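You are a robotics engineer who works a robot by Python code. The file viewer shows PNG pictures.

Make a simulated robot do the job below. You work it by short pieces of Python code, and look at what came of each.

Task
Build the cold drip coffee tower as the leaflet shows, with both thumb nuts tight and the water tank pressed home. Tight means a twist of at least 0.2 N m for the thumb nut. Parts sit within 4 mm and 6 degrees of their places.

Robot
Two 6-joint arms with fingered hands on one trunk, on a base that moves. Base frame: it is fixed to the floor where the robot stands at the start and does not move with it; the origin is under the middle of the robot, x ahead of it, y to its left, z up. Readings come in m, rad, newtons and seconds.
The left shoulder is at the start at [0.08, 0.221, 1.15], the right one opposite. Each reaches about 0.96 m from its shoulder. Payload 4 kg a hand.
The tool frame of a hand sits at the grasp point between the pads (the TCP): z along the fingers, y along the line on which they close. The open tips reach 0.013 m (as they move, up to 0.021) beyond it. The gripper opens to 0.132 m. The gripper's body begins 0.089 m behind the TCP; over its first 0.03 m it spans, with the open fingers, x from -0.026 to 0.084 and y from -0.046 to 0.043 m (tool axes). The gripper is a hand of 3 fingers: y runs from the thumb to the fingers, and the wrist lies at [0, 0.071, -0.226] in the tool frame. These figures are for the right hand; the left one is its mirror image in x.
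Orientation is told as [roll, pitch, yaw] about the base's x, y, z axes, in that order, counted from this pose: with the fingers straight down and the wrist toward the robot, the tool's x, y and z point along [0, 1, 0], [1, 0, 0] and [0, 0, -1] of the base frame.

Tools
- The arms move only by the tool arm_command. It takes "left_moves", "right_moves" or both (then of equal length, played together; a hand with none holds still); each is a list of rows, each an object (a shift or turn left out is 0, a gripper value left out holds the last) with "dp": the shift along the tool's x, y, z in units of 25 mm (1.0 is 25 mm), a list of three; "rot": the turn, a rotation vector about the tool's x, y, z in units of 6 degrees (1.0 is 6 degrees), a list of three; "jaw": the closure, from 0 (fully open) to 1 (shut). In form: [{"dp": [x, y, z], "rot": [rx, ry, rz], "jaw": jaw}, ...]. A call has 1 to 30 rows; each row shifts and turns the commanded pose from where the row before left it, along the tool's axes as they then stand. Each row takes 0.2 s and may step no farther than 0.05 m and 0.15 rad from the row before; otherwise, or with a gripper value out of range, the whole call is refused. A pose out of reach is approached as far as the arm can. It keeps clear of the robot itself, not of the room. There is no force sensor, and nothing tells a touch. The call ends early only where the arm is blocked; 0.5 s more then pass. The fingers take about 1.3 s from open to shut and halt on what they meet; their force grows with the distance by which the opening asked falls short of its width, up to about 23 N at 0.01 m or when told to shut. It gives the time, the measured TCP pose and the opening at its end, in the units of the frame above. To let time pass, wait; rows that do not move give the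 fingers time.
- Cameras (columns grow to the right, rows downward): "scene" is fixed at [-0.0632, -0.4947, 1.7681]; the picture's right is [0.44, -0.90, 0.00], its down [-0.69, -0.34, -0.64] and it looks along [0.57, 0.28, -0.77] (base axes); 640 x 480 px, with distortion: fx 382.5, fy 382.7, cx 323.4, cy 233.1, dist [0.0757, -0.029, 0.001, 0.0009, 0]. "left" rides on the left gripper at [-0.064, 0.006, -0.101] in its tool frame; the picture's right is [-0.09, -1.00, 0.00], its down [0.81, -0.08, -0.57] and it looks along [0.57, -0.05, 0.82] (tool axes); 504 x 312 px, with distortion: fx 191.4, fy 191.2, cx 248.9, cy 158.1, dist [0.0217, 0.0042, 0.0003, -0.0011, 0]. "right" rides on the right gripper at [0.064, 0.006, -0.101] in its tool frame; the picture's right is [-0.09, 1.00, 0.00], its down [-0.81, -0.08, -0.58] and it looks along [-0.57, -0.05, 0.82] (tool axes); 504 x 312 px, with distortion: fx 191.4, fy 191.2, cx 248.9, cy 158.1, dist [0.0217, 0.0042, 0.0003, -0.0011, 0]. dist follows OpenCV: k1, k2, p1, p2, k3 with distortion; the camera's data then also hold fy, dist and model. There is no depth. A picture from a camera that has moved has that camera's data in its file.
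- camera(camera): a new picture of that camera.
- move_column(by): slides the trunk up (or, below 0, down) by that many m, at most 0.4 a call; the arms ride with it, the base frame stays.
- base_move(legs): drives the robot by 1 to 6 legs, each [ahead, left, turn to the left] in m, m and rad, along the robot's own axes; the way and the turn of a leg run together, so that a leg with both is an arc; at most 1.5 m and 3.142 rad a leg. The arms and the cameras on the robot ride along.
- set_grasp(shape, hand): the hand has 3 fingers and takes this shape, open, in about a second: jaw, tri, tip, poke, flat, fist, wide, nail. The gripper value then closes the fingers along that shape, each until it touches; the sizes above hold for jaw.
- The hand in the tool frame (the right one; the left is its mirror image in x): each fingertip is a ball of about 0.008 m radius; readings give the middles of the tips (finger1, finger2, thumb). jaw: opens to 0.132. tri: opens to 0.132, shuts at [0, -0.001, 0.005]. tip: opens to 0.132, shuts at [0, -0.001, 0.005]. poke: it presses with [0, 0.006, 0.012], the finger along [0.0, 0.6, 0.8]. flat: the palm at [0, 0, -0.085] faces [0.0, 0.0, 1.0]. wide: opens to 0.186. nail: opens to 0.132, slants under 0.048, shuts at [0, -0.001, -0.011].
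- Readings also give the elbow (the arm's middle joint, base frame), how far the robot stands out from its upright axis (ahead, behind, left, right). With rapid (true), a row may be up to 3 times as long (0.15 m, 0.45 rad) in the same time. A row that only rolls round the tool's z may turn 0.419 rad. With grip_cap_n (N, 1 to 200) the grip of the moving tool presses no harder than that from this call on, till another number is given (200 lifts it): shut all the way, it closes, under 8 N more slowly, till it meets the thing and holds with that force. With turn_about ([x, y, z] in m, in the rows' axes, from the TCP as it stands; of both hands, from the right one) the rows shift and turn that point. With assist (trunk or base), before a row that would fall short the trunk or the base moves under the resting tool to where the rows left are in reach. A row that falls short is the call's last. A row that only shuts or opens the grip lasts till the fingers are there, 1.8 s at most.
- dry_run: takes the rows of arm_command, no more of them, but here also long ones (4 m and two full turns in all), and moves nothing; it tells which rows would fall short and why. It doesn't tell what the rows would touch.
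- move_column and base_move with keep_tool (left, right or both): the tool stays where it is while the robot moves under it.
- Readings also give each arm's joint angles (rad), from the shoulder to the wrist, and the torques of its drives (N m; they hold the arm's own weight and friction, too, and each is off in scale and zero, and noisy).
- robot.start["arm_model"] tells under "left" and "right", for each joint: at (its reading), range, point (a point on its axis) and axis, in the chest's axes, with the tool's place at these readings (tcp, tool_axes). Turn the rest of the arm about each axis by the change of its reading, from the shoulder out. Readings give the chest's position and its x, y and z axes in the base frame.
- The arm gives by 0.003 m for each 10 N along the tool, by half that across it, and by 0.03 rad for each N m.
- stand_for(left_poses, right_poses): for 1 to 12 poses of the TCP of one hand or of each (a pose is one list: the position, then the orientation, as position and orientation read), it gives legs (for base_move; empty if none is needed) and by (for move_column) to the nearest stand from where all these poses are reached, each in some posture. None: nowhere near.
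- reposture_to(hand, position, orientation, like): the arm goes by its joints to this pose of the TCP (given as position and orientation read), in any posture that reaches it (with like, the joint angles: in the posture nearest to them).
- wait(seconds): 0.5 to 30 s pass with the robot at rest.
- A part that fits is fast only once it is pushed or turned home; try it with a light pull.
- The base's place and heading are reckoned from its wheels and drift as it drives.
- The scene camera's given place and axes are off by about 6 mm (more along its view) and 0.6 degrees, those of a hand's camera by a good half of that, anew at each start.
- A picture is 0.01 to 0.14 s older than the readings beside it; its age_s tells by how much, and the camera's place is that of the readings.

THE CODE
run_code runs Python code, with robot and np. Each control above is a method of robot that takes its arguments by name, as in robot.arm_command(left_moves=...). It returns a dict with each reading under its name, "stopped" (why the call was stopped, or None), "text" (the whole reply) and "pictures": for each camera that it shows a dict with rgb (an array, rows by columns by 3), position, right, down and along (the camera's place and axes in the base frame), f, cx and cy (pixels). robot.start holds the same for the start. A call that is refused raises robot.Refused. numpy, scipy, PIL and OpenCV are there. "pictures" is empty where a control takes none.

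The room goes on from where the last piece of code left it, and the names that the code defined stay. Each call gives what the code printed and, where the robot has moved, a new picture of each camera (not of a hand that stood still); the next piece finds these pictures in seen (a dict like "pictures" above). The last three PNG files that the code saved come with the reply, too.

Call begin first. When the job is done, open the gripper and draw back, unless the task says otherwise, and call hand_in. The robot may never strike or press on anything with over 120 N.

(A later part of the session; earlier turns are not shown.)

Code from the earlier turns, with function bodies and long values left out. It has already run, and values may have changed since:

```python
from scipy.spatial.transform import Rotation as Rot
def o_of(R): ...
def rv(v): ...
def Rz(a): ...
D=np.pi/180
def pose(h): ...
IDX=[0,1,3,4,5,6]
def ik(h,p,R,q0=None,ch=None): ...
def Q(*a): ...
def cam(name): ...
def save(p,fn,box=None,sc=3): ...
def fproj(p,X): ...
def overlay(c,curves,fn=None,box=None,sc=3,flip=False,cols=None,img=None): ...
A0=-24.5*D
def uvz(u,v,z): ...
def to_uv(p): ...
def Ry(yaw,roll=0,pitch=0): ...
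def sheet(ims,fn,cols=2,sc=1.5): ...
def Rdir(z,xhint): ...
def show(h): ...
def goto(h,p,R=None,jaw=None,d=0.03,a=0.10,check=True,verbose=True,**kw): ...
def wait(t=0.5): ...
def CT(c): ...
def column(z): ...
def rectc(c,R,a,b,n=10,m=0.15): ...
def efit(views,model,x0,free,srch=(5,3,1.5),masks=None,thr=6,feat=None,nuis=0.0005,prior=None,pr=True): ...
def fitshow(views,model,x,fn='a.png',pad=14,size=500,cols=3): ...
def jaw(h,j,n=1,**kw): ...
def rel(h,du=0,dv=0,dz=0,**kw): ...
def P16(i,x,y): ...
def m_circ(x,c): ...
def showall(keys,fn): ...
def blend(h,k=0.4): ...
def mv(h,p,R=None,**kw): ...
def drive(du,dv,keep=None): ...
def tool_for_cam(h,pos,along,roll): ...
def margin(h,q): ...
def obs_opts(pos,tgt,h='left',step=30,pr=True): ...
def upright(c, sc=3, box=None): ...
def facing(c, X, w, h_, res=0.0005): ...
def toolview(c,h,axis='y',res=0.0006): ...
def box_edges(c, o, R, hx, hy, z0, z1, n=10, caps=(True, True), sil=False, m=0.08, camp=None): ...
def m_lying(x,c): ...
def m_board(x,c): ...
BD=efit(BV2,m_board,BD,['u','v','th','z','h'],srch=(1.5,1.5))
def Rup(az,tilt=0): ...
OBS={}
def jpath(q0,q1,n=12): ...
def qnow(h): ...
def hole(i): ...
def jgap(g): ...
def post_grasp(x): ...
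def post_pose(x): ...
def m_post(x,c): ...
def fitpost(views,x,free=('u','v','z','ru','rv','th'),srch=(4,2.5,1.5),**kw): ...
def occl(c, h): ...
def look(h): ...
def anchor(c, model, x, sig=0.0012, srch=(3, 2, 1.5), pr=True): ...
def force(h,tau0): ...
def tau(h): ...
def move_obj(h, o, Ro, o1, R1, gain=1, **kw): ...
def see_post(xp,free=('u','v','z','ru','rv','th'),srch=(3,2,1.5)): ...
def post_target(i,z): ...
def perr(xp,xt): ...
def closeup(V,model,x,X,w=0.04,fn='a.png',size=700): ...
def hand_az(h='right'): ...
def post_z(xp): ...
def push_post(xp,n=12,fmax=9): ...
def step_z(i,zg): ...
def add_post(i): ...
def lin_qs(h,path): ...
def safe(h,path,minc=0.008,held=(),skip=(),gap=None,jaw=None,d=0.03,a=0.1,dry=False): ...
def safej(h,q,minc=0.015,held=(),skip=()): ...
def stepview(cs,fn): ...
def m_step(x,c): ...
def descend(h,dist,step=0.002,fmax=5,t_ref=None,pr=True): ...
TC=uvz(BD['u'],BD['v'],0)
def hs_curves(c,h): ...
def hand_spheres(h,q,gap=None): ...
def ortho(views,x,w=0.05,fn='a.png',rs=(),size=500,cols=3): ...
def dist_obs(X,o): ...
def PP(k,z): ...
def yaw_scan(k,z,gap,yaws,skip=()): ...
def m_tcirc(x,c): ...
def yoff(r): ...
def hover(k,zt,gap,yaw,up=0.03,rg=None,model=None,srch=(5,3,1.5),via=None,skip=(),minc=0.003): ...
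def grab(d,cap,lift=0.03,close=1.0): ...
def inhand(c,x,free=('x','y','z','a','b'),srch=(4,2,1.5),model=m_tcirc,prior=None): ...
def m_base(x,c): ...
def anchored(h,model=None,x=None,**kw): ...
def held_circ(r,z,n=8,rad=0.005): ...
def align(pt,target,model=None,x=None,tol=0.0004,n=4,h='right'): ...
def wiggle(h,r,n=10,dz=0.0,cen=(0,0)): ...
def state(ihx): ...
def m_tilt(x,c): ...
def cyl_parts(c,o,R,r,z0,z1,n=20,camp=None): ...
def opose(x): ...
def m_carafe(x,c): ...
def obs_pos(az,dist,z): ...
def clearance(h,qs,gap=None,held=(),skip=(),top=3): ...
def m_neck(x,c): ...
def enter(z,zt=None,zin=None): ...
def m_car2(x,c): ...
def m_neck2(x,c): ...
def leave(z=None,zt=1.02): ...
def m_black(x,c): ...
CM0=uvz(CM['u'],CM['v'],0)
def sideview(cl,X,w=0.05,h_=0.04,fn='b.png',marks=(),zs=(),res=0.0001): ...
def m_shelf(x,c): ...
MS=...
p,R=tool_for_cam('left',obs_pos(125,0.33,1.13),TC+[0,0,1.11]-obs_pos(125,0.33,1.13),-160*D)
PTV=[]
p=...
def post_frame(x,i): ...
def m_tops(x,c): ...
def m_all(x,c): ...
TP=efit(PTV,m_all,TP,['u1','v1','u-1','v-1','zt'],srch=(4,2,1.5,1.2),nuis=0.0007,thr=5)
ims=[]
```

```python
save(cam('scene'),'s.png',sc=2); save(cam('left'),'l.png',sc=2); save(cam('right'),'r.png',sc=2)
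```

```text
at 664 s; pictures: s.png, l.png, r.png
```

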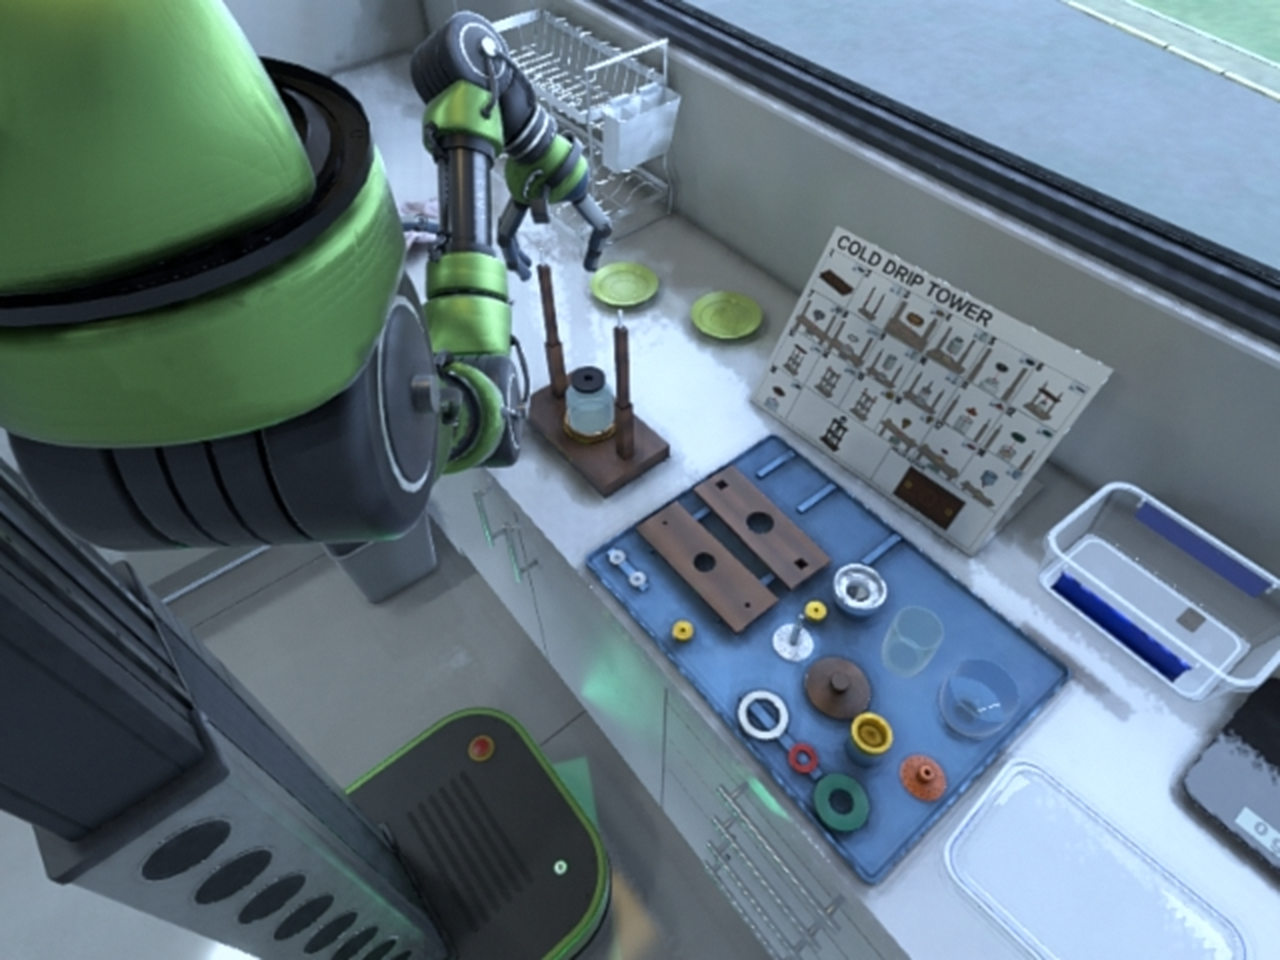

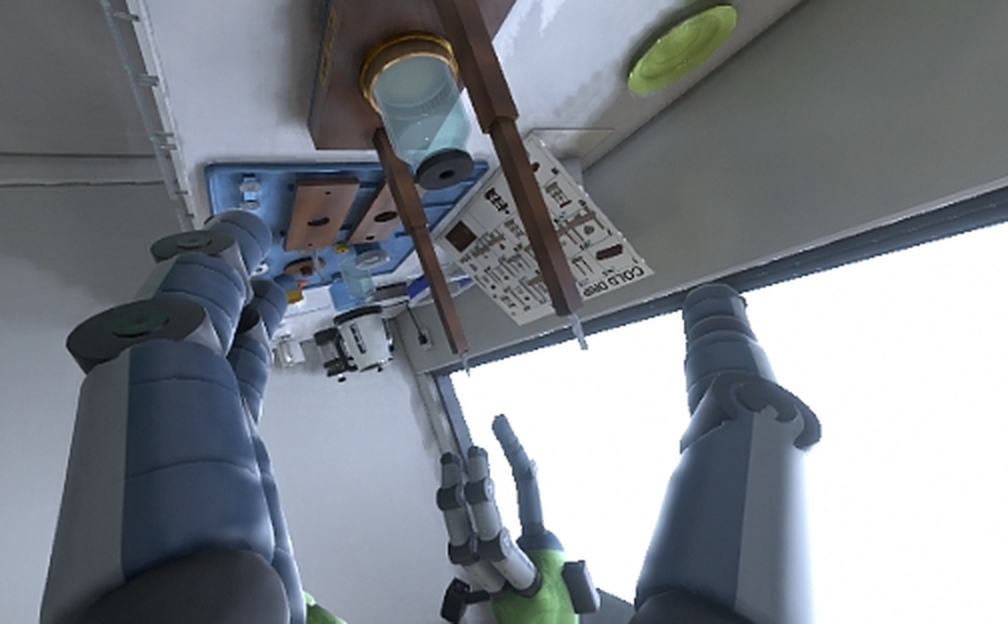

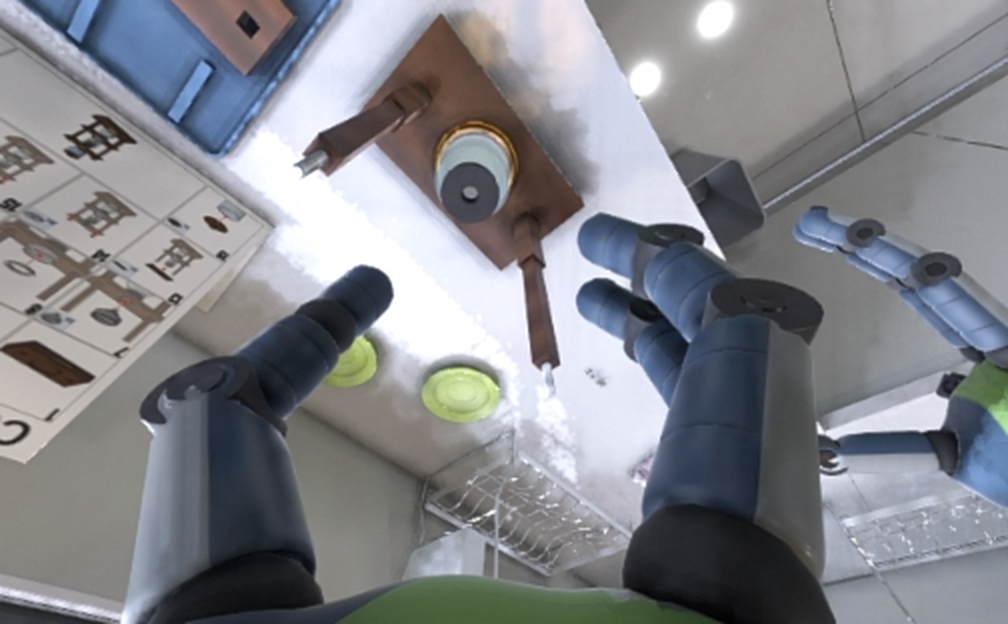

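```python
OFF=0.020
Rm=Rz(A0+MS['th']); pg=uvz(MS['u'],MS['v'],0.8725)+Rm@[0,OFF,0]; Rg=Ry(180+MS['th']/D)
OBS['t_top']=('box',uvz(0.568,-0.085,0.8665),Rz(A0),np.array([0.038,0.105,0.0075]))
seed=Q(0,0.4,1.2,-0.5,-1.2,-2.3)
for dz in(0,0.04,0.1,0.2,0.3):
    q,e=ik('right',pg+[0,0,dz],Rg,seed); print(dz,round(e,4),q[IDX].round(2),round(margin('right',q),2),clearance('right',[q],0.083,skip=('counter',)))
Rb=Rz(A0+BD['th']); Rt=Ry(180+BD['th']/D)
for z in(1.002,1.05,1.1,1.15,1.17,1.18,1.19,1.2):
    q,e=ik('right',TC+Rb@[0,OFF,0]+[0,0,z],Rt,qnow('right')); print(z,round(e,4),q[IDX].round(2),round(margin('right',q),2),clearance('right',[q],0.076))
```

```text
0 0.0 [-0.32  0.26  1.13 -0.35 -0.76 -2.58] 0.42 [('t_top', 'dip', 0.005), ('t_funnel', 'cam', 0.098), ('t_wash2', 'dip', 0.113)]
0.04 0.0 [-0.32  0.23  1.29 -0.31 -0.89 -2.64] 0.36 [('t_top', 'tip', 0.03), ('postu-1', 'wrist', 0.119), ('t_wash2', 'dip', 0.126)]
0.1 0.0 [-0.32  0.22  1.48 -0.28 -1.06 -2.7 ] 0.3 [('t_top', 'tip', 0.087), ('postu-1', 'wrist', 0.124), ('t_funnel', 'tip', 0.158)]
0.2 0.0 [-0.32  0.26  1.72 -0.25 -1.33 -2.78] 0.22 [('postu-1', 'knuckle', 0.164), ('post-1', 'tip', 0.182), ('t_top', 'tip', 0.186)]
0.3 0.0 [-0.32  0.38  1.87 -0.24 -1.59 -2.85] 0.16 [('postu-1', 'dip', 0.169), ('other', 'elbow', 0.231), ('post-1', 'tip', 0.239)]
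1.002 0.0 [-0.88  0.57  1.04 -0.56 -1.17 -2.17] 0.83 [('postu-1', 'cam', 0.007), ('neck', 'tip', 0.019), ('postu1', 'neck', 0.026)]
1.05 0.0 [-0.88  0.57  1.18 -0.53 -1.29 -2.24] 0.71 [('postu-1', 'cam', 0.008), ('postu1', 'palm', 0.029), ('neck', 'tip', 0.061)]
1.1 0.0 [-0.88  0.59  1.29 -0.52 -1.41 -2.31] 0.6 [('postu-1', 'cam', 0.039), ('postu1', 'fing', 0.051), ('post1', 'tip', 0.109)]
1.15 0.0 [-0.88  0.63  1.37 -0.51 -1.51 -2.37] 0.49 [('postu1', 'tip', 0.052), ('postu-1', 'cam', 0.084), ('other', 'elbow', 0.131)]
1.17 0.0 [-0.88  0.65  1.4  -0.51 -1.55 -2.4 ] 0.45 [('postu1', 'tip', 0.054), ('postu-1', 'tip', 0.087), ('other', 'elbow', 0.132)]
1.18 0.0 [-0.88  0.66  1.41 -0.51 -1.57 -2.41] 0.43 [('postu1', 'tip', 0.057), ('postu-1', 'tip', 0.089), ('other', 'elbow', 0.133)]
1.19 0.0 [-0.88  0.67  1.43 -0.51 -1.59 -2.42] 0.41 [('postu1', 'tip', 0.06), ('postu-1', 'tip', 0.092), ('other', 'elbow', 0.134)]
1.2 0.0 [-0.88  0.68  1.44 -0.51 -1.61 -2.43] 0.39 [('postu1', 'tip', 0.065), ('postu-1', 'tip', 0.095), ('other', 'elbow', 0.135)]
at 664 s; pictures: none, as the robot has not moved
```

```python
OFF=0.022
pg=uvz(MS['u'],MS['v'],0.8725)+Rm@[0,OFF,0]
safe('right',[(uvz(0.58,0.05,1.20),Ry(160)),(pg+[0,0,0.20],Rg),(pg+[0,0,0.045],Rg)],jaw=jgap(0.086),gap=0.086,d=0.035)
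wait(0.6); c=look('right'); x=efit([c],m_shelf,{k:v for k,v in MS.items() if k!='_off'},['u','v','th'],thr=4); fitshow([c],m_shelf,x,'a.png',pad=20,size=900)
print(np.round([(x[a]-MS[a])*1e3 for a in('u','v','th')],1)); MS2=x; cMS=c
```

```text
[('t_top', 'tip', 0.034), ('postu-1', 'tip', 0.035), ('counter', 'tip', 0.055)] margin 0.02
r uvz [ 0.6748 -0.0648  0.9156] rpy [ -0.1  -0.3 177. ] gap 0.0856 q [-0.32  0.23  1.31 -0.31 -0.9  -2.65] res [-0.3 -0.8 -1.9] [0.07 0.28 0.46]
{'u': 0.6734, 'v': -0.0857, 'th': -0.0591} n [75] mad [0.13]
[-0.5  0.2  1. ]
at 669 s; pictures: scene, right, a.png
```

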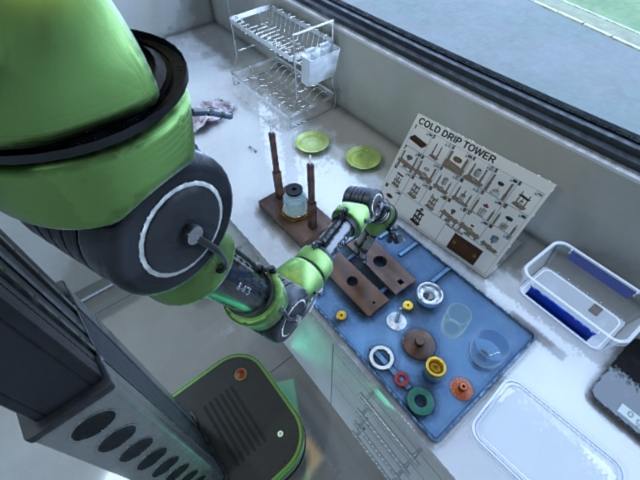

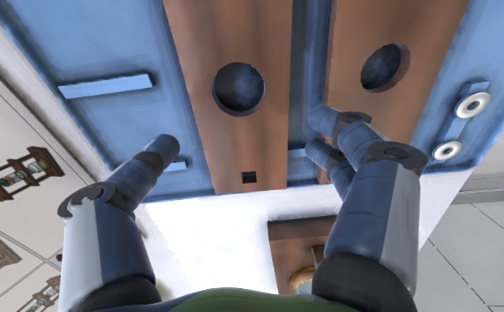

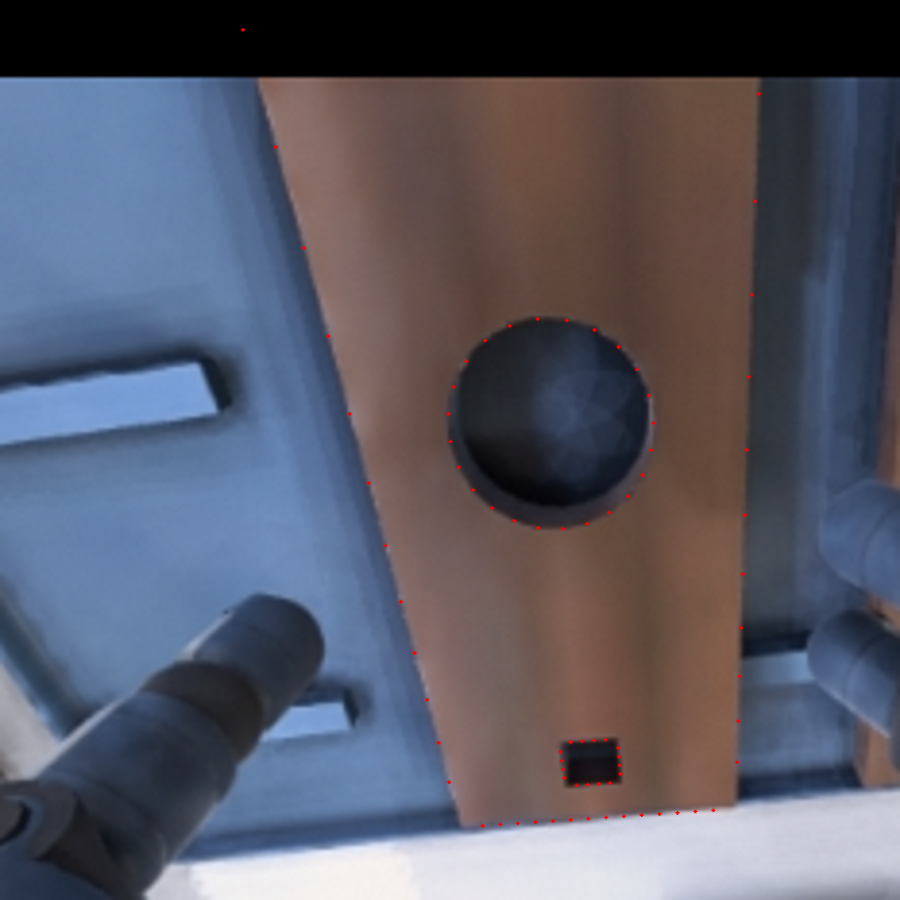

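```python
Rm=Rz(A0+MS2['th']); pg=uvz(MS2['u'],MS2['v'],0.8728)+Rm@[0,OFF,0]
d=pg-cMS['tcp'][0]; print(to_uv(d)*1e3)
jaw('right',jgap(0.084),1)
t_e=tau('right')
cs=grab(d,23,lift=0.03)
print(force('right',t_e))
```

```text
[  0.3914  -0.063  -43.0361]
gap 0.0847 [[0.0122, 0.0504, 0.005], [-0.0118, 0.0497, 0.0051], [-0.0006, -0.051, 0.0039]]
r uvz [ 0.6745 -0.0633  0.8744] rpy [ -0.1  -0.3 177. ] gap 0.084 q [-0.32  0.26  1.15 -0.35 -0.78 -2.59] res [-0.9  1.   0.7] [0.04 0.17 0.28]
gap 0.0697 [[0.0121, 0.0436, 0.0047], [-0.0114, 0.0439, 0.0047], [-0.0001, -0.0432, 0.0034]]
r uvz [ 0.6755 -0.0637  0.902 ] rpy [ -0.1  -0.3 177. ] gap 0.0697 q [-0.32  0.24  1.26 -0.32 -0.86 -2.63] res [ 0.1  0.6 -1.7] [0.04 0.17 0.28]
[[0.0121, 0.0436, 0.0047], [-0.0114, 0.0439, 0.0047], [-0.0001, -0.0432, 0.0034]]
[-0.2 -0.5  2.4]
at 676 s; pictures: scene, right, b.png
```

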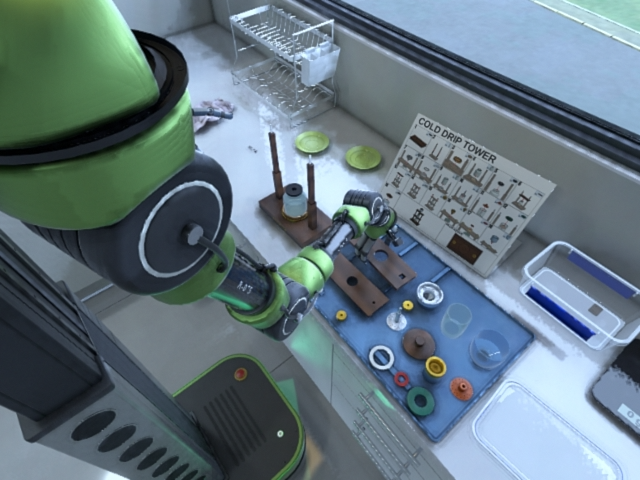

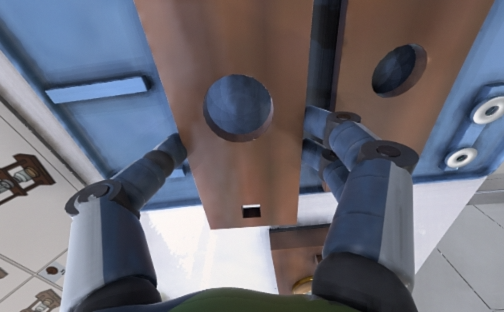

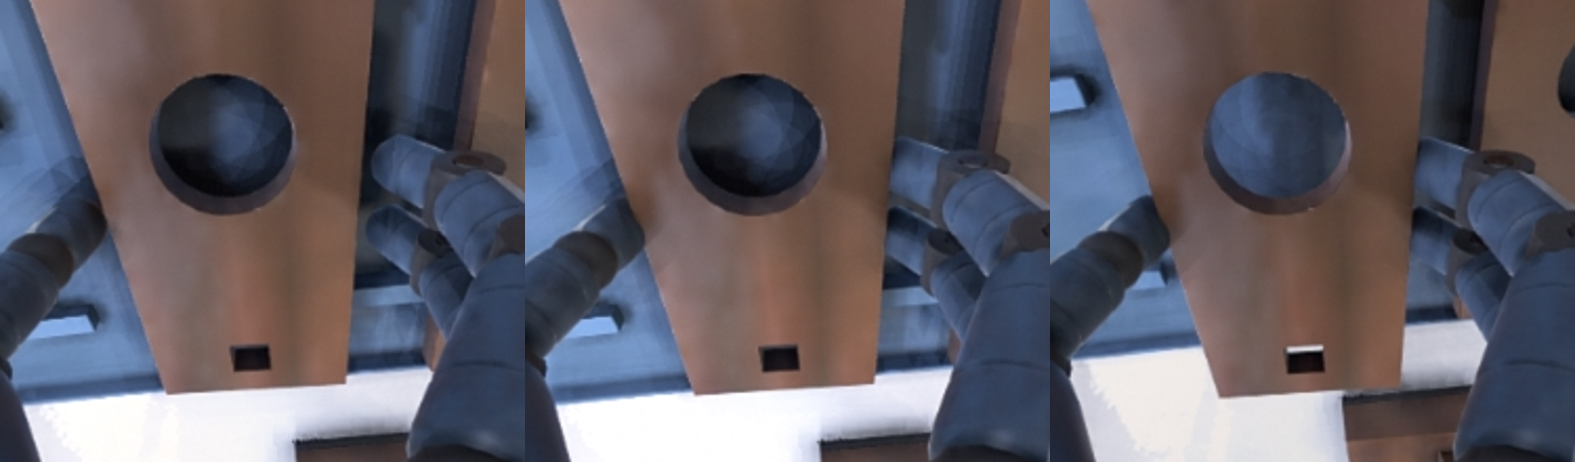

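```python
x0=dict(x=OFF,y=0,z=-0.001,a=0,b=0,th=np.pi/2,W=MS['W'],L=MS['L'],rc=MS['rc'],h=MS['h'],sq=True)
for c in cs: HS=inhand(c,x0,free=('x','y','z','a','b','th'),model=m_shelf)
def shelf_held(x):
    o,R=opose(x); R=R@Rz(x['th'])
    return [(o+R@[a_,b_,-0.0075],0.01) for a_ in(-0.03,0,0.03) for b_ in np.linspace(-0.097,0.097,9)]
heldS=shelf_held(HS)
pT=TC+Rb@[0,OFF,0]
safe('right',[(pg+[0,0,0.15],Rg),(uvz(0.64,-0.05,1.20),Rg),(pT+[0,0,1.195],Rt)],held=heldS,skip=('t_top',),d=0.025)
wait(0.6); t_s=tau('right'); c=look('right'); HS2=inhand(c,HS,free=('x','y','z','a','b','th'),model=m_shelf); save(cam('left'),'l.png',sc=2); save(c,'r.png',sc=2.5)
```

```text
{'x': 0.0222, 'y': 0.0001, 'z': -0.0009, 'a': 0.0011, 'b': 0.0007, 'th': 1.565} n [72] mad [0.13]
{'x': 0.0223, 'y': 0.0014, 'z': -0.0013, 'a': 0.0066, 'b': 0.0002, 'th': 1.5677} n [70] mad [0.22]
{'x': 0.0225, 'y': 0.0014, 'z': -0.0005, 'a': 0.0107, 'b': -0.0183, 'th': 1.5684} n [70] mad [0.2]
[('postu-1', 'held', 0.018), ('postu1', 'held', 0.021), ('t_funnel', 'held', 0.028)] margin 0.17
r uvz [0.6024 0.2402 1.1945] rpy [   0.2    0.1 -179.3] gap 0.0695 q [-0.88  0.67  1.43 -0.52 -1.61 -2.42] res [ 0.3 -1.2 -0.5] [-0.17 -0.06 -0.09]
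{'x': 0.022, 'y': 0.0012, 'z': -0.0, 'a': 0.0082, 'b': -0.0252, 'th': 1.5674} n [68] mad [0.16]
at 683 s; pictures: scene, right, c.png, l.png, r.png
```

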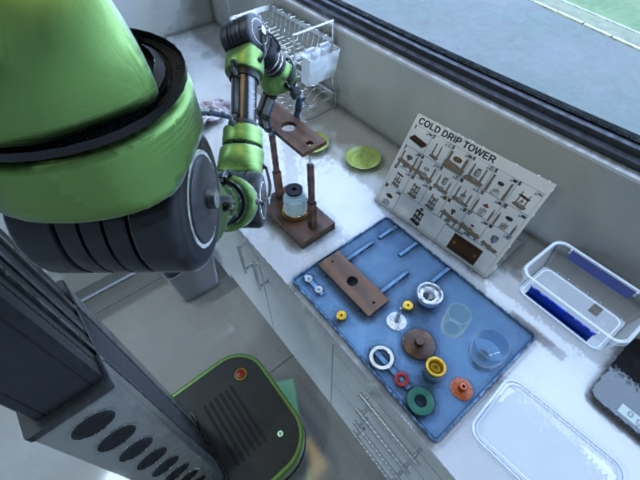

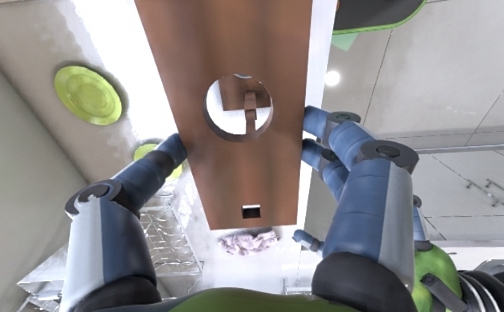

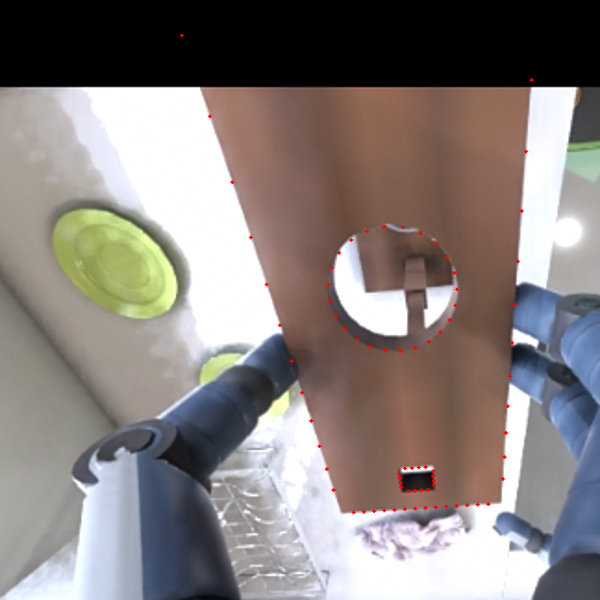

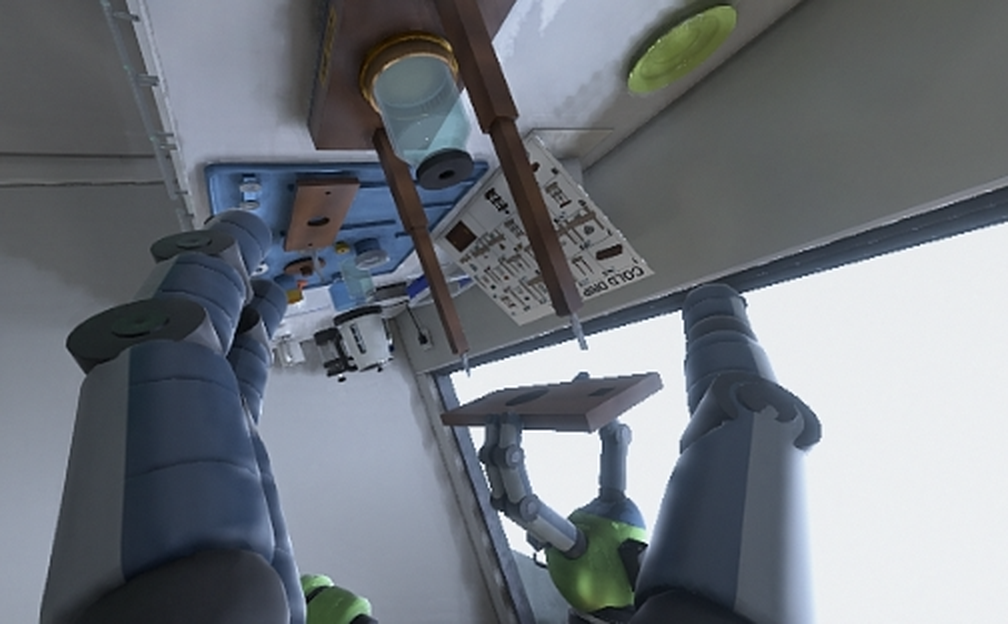

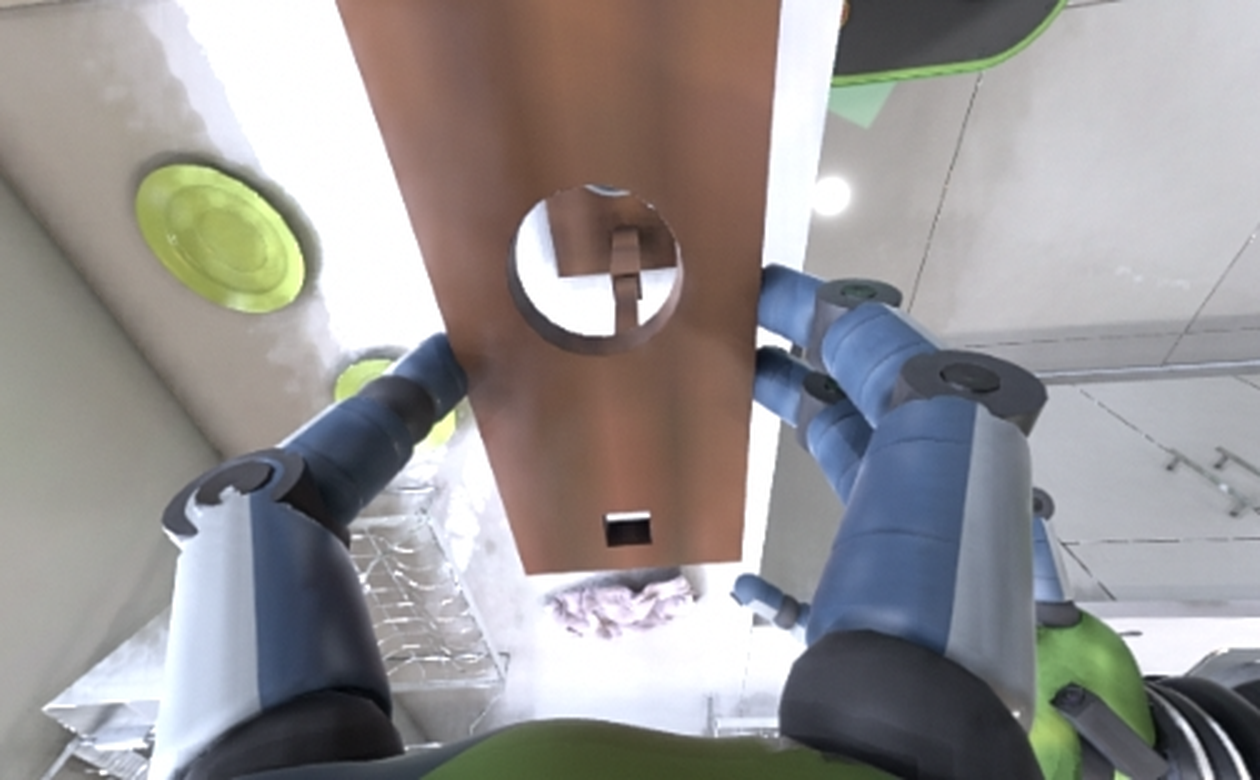

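```python
def shelf_world(x,tcp=None):
    p,R=tcp or pose('right'); o,Ro=opose(x); return p+R@o,R@Ro@Rz(x['th'])
def shelf_cmd(x,u,v,ztop,th,a=0,b=0,about=None):
    # hand pose for shelf pose; a: turn about u (left end up), b: turn about v
    o,Ro=opose(x); Ro=Ro@Rz(x['th']); R1=Rz(A0)@rv([a,b,0])@Rz(th)
    if (pose('right')[1]@Ro)[:,1]@R1[:,1]<0: R1=R1@Rz(np.pi)
    R=R1@Ro.T; return uvz(u,v,ztop)-R@o,R
SU,SV,STH=(TP['u1']+TP['u-1'])/2,(TP['v1']+TP['v-1'])/2,np.arctan2(TP['u-1']-TP['u1'],TP['v1']-TP['v-1']); print(SU,SV,STH,TP)
p,R=shelf_cmd(HS2,SU,SV,1.161+0.015,STH); print(to_uv(p),o_of(R)/D)
goto('right',p,R,d=0.01); wait(0.6)
cl=look('left'); cr=look('right'); HS2=inhand(cr,HS2,free=('x','y','z','a','b','th'),model=m_shelf)
def m_under(x,c):
    o,R=opose(x); R=R@Rz(x['th']); L=box_edges(c,o,R,x['W']/2,x['L']/2,-0.015,0,14,caps=(True,True))
    if c['position'][2]<o[2]-0.015:
        for s_ in(-1,1): L+=rectc(o+R@[0,s_*0.085,-0.015],R,x['h'],x['h'],4,0.2)
    return L
def to_x(o,R,base):
    M=Rz(-A0)@R
    if M[1,1]<0: M=M@Rz(np.pi)
    z=M[:,2]; a,b=-z[1],z[0]; th=Rot.from_matrix(rv([a,b,0]).T@M).as_rotvec()[2]; u=to_uv(o)
    d={k:v for k,v in base.items() if k in('W','L','rc','h','sq')}; d.update(u=u[0],v=u[1],z=u[2],a=a,b=b,th=th); return d
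xs=to_x(*shelf_world(HS2,cr['tcp']),HS2); print({k:round(float(v),4) for k,v in xs.items()})
al=anchor(cl,m_all,TP)
im=overlay(al,[np.vstack([l[0] for l in m_under(xs,al)]),np.vstack([l[0] for l in m_tops(TP,al)])],'a.png',(205,120,345,230),9,flip=True)
```

```text
0.6019799172815119 0.21942645898993776 0.012575612500937222 {'zt': 1.1279024341583905, 'u1': 0.6009139392553818, 'v1': 0.3041874861017828, 'u-1': 0.6030458953076419, 'v-1': 0.1346654318780927, '_off': array([[-0.0003, -0.0008, -0.0014],
       [-0.0001, -0.0003, -0.0007],
       [ 0.0001,  0.    , -0.0006],
       [-0.    , -0.0015, -0.    ],
       [ 0.0005, -0.0006,  0.0008]])}
[0.6029 0.2414 1.1754] [  1.4435  -0.4685 156.4092]
r uvz [0.6033 0.2432 1.1752] rpy [   1.3   -0.3 -179.3] gap 0.0695 q [-0.89  0.67  1.38 -0.52 -1.57 -2.4 ] res [ 0.4  1.8 -0.2] [ 0.13 -0.12 -0.22]
{'x': 0.0221, 'y': 0.0013, 'z': -0.0001, 'a': 0.009, 'b': -0.0253, 'th': 1.5681} n [69] mad [0.14]
{'W': 0.0761, 'L': 0.2101, 'rc': 0.0199, 'h': 0.0149, 'sq': 1.0, 'u': 0.6036, 'v': 0.2214, 'z': 1.1767, 'a': -0.0002, 'b': 0.0016, 'th': 0.01}
anchor left [-0.3  0.2  1.6]
at 685 s; pictures: scene, right, c.png, a.png
```

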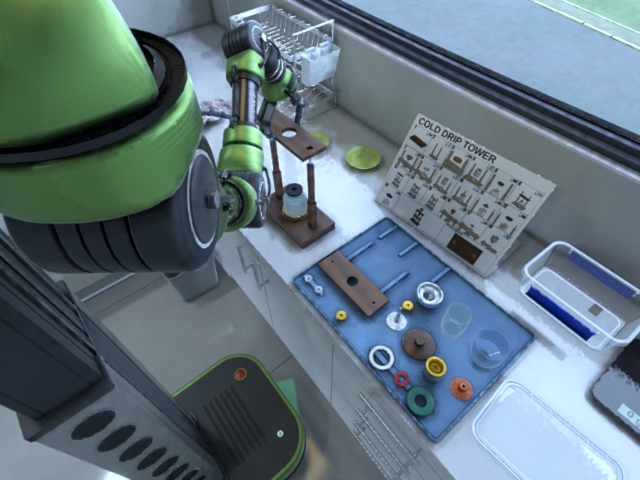

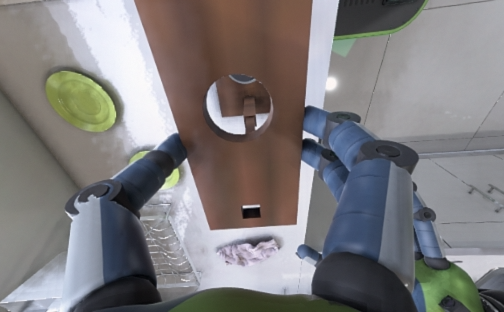

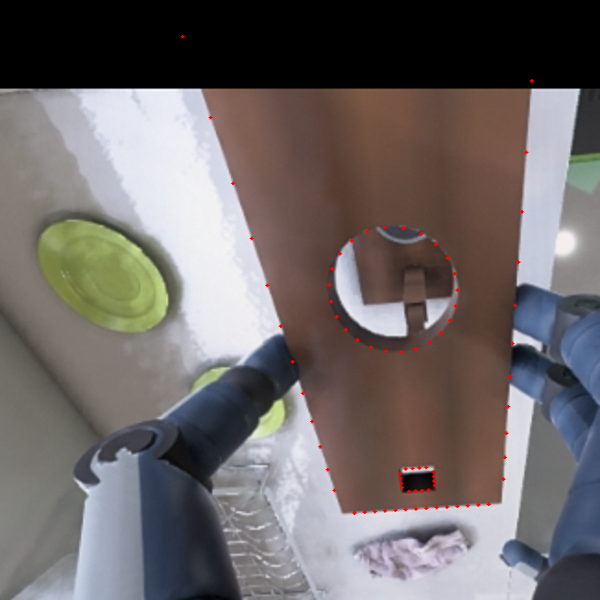

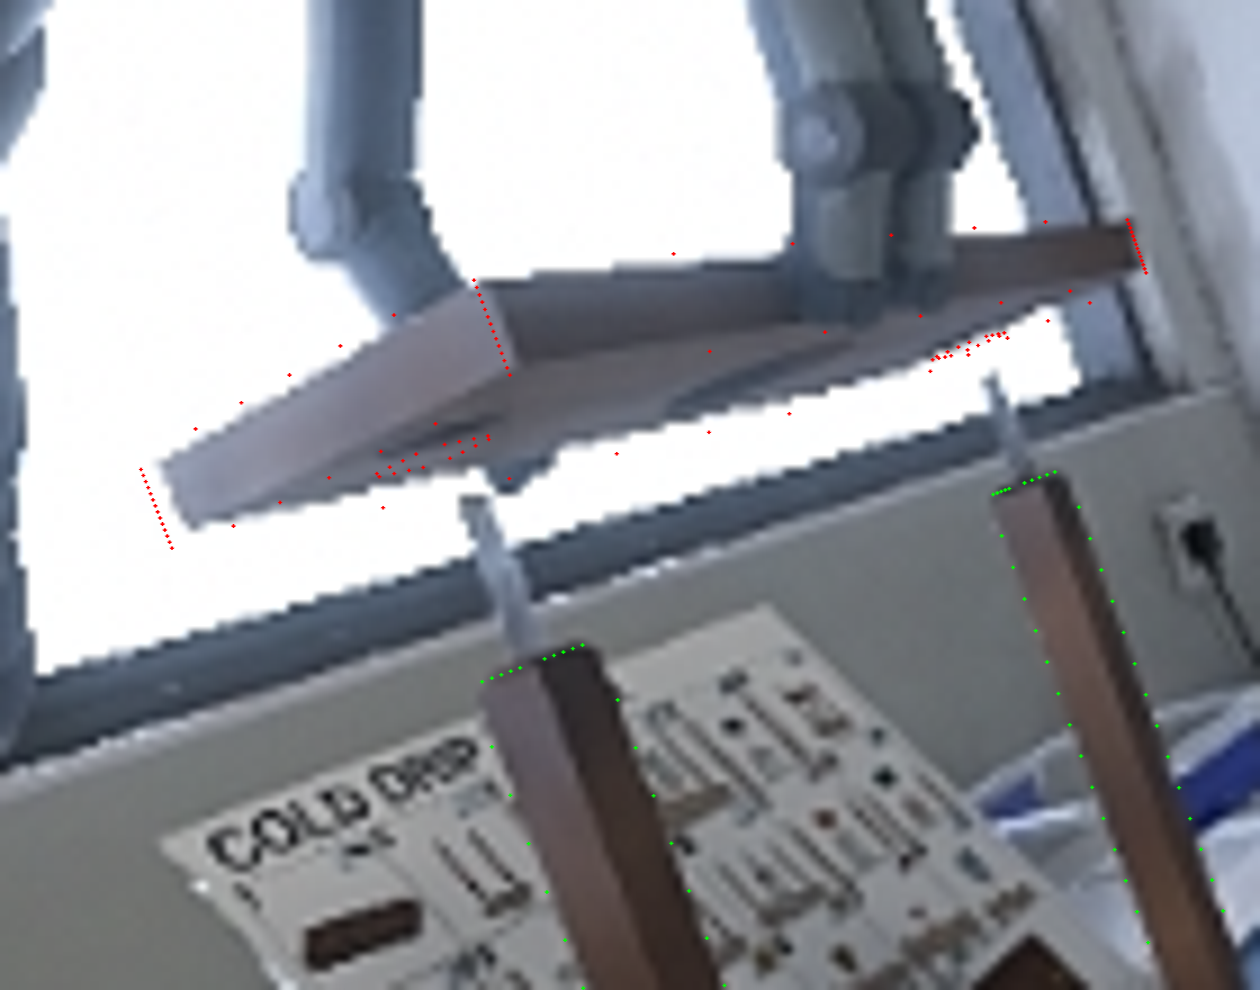

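```python
rel('right',-0.0008,-0.0015,0,verbose=False); wait(0.5); t_s=tau('right')
ok=descend('right',0.026,0.0052,3,t_s)
def both_views():
    global cl,cr,HS2,xs,al
    cl=look('left'); cr=look('right'); HS2=inhand(cr,HS2,free=('x','y','z','a','b','th'),model=m_shelf)
    xs=to_x(*shelf_world(HS2,cr['tcp']),HS2); print({k:round(float(xs[k]),4) for k in('u','v','z','a','b','th')})
    al=anchor(cl,m_all,TP)
    overlay(al,[np.vstack([l[0] for l in m_under(xs,al)]),np.vstack([l[0] for l in m_tops(TP,al)])],'a.png',(205,120,345,230),9,flip=True)
    save(cr,'b.png',(190,60,310,250),6)
both_views()
```

```text
down 5.2 z 1.1704 F [-0.3  0.  -0.4] res [-0.4  0.6  0.2]
down 10.4 z 1.1659 F [-0.1 -0.3 -0.2] res [0.7 0.4 0.9]
down 15.6 z 1.1597 F [-0.1  0.1 -0.7] res [ 0.3 -0.2 -0.1]
down 20.8 z 1.1541 F [-0.3 -0.1 -0.1] res [ 0.3  1.3 -0.5]
down 26.0 z 1.1504 F [ 0.3 -0.  -0.8] res [0.8 1.2 1. ]
{'x': 0.0222, 'y': 0.0013, 'z': -0.0001, 'a': 0.0099, 'b': -0.0265, 'th': 1.5681} n [68] mad [0.14]
{'u': 0.6024, 'v': 0.219, 'z': 1.1511, 'a': -0.003, 'b': 0.0017, 'th': 0.0104}
anchor left [-0.7  0.4  1.8]
at 692 s; pictures: scene, right, c.png, a.png, b.png
```

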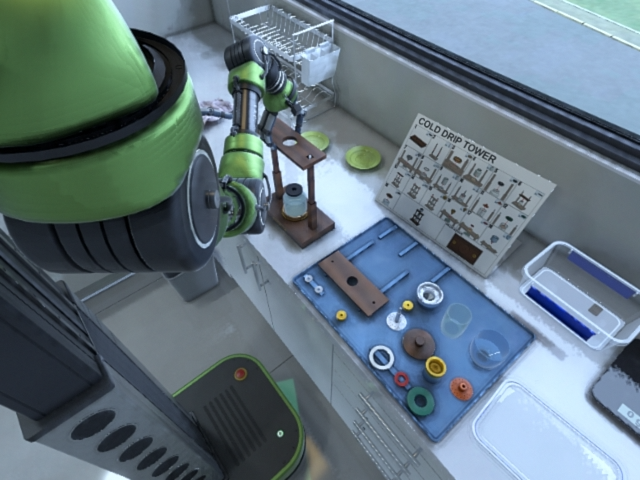

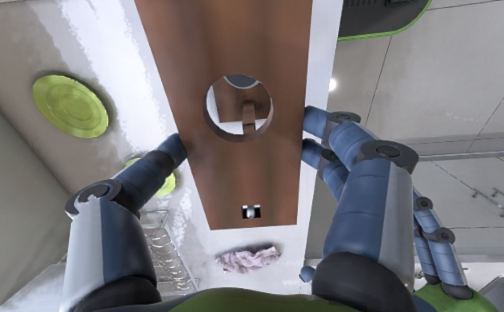

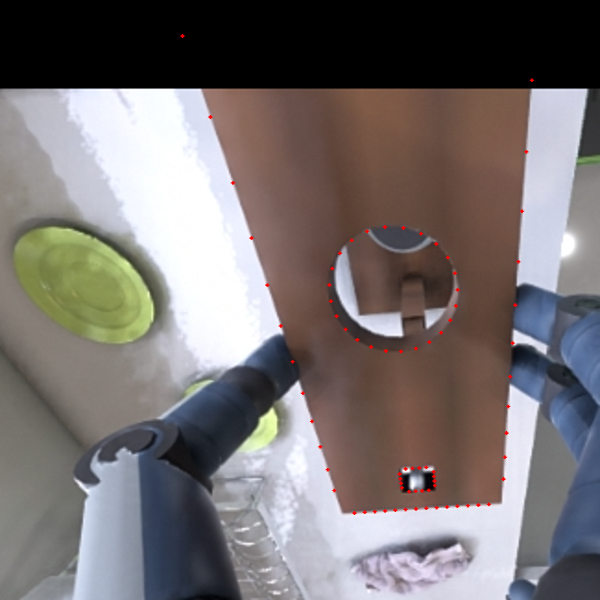

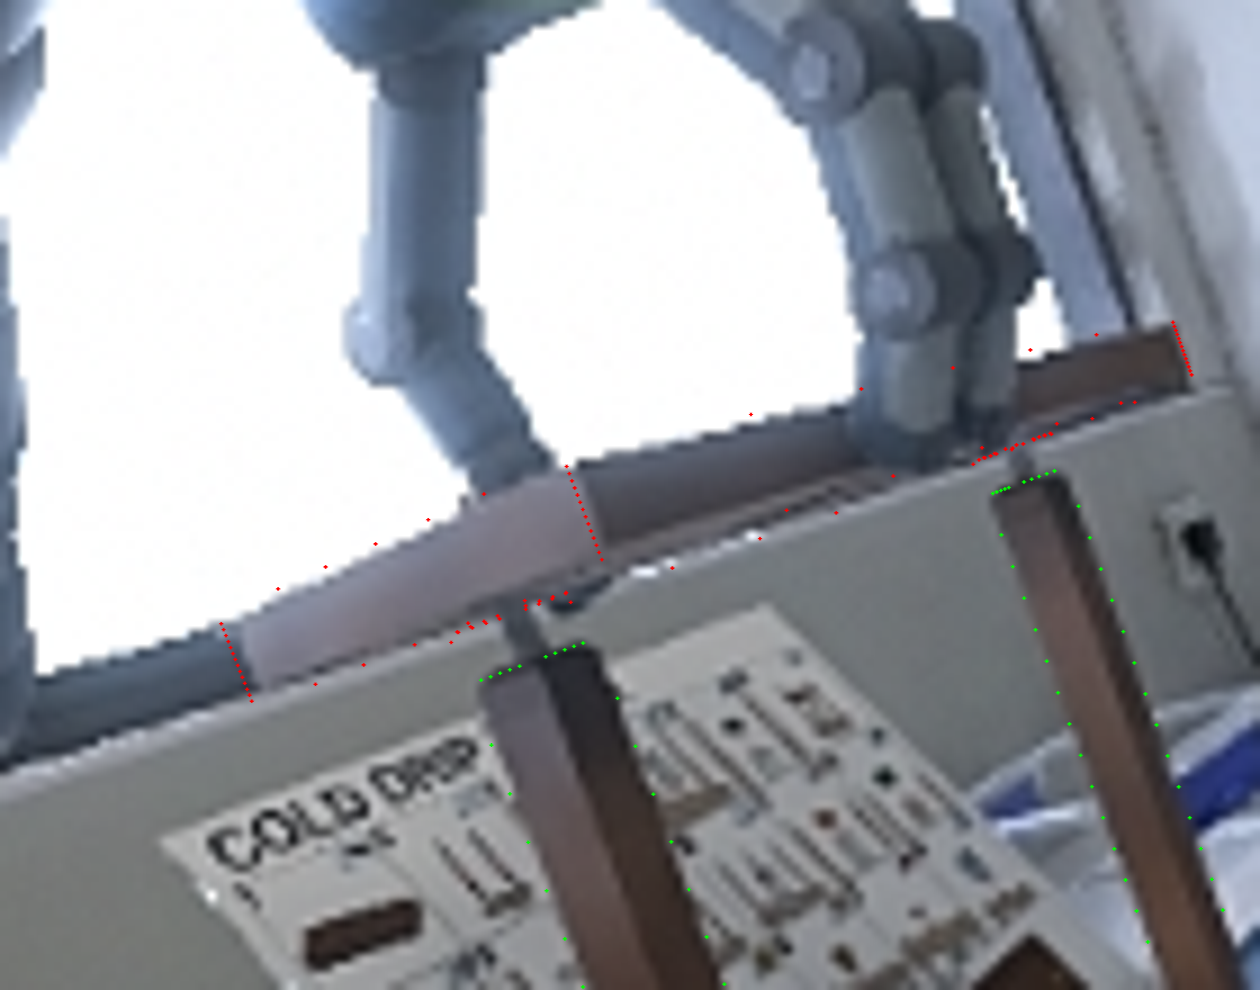

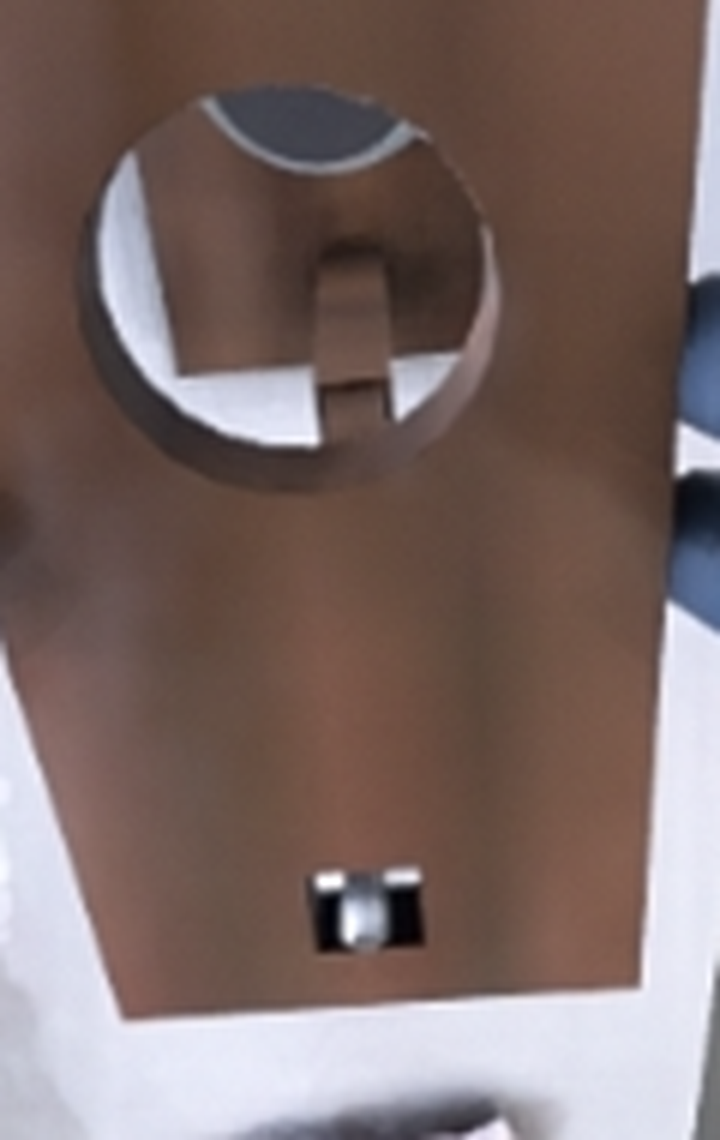

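```python
rel('right',-0.0003,0,0,verbose=False)
ok=descend('right',0.016,0.002,2.5,t_s); print(ok)
both_views()
```

```text
down 2.0 z 1.1481 F [-0.4 -0.3  0.1] res [0.4 1.1 0.7]
down 4.0 z 1.146 F [-0.3 -0.   0.1] res [-0.8  1.3  0.6]
down 6.0 z 1.143 F [-0.2  0.1 -0.4] res [ 1.   0.8 -0.4]
down 8.0 z 1.142 F [-0.2  0.2 -0.4] res [-0.6 -1.1  0.6]
down 10.0 z 1.1389 F [ 0.1  0.1 -1.1] res [-1.   0.5 -0.5]
down 12.0 z 1.1371 F [-0.1 -0.4 -0.8] res [-1.1 -1.  -0.3]
down 14.0 z 1.1367 F [-0.2 -0.4 -0.2] res [-1.5 -0.1  1.3]
down 16.0 z 1.1319 F [-0.2 -0.1 -0.1] res [ 0.1 -0.3 -1.5]
True
{'x': 0.0222, 'y': 0.0013, 'z': -0.0001, 'a': 0.0097, 'b': -0.0271, 'th': 1.5679} n [69] mad [0.14]
{'u': 0.6009, 'v': 0.2173, 'z': 1.133, 'a': -0.0012, 'b': 0.0018, 'th': 0.0102}
anchor left [-0.  -1.6  0.1]
at 703 s; pictures: scene, right, c.png, a.png, b.png
```

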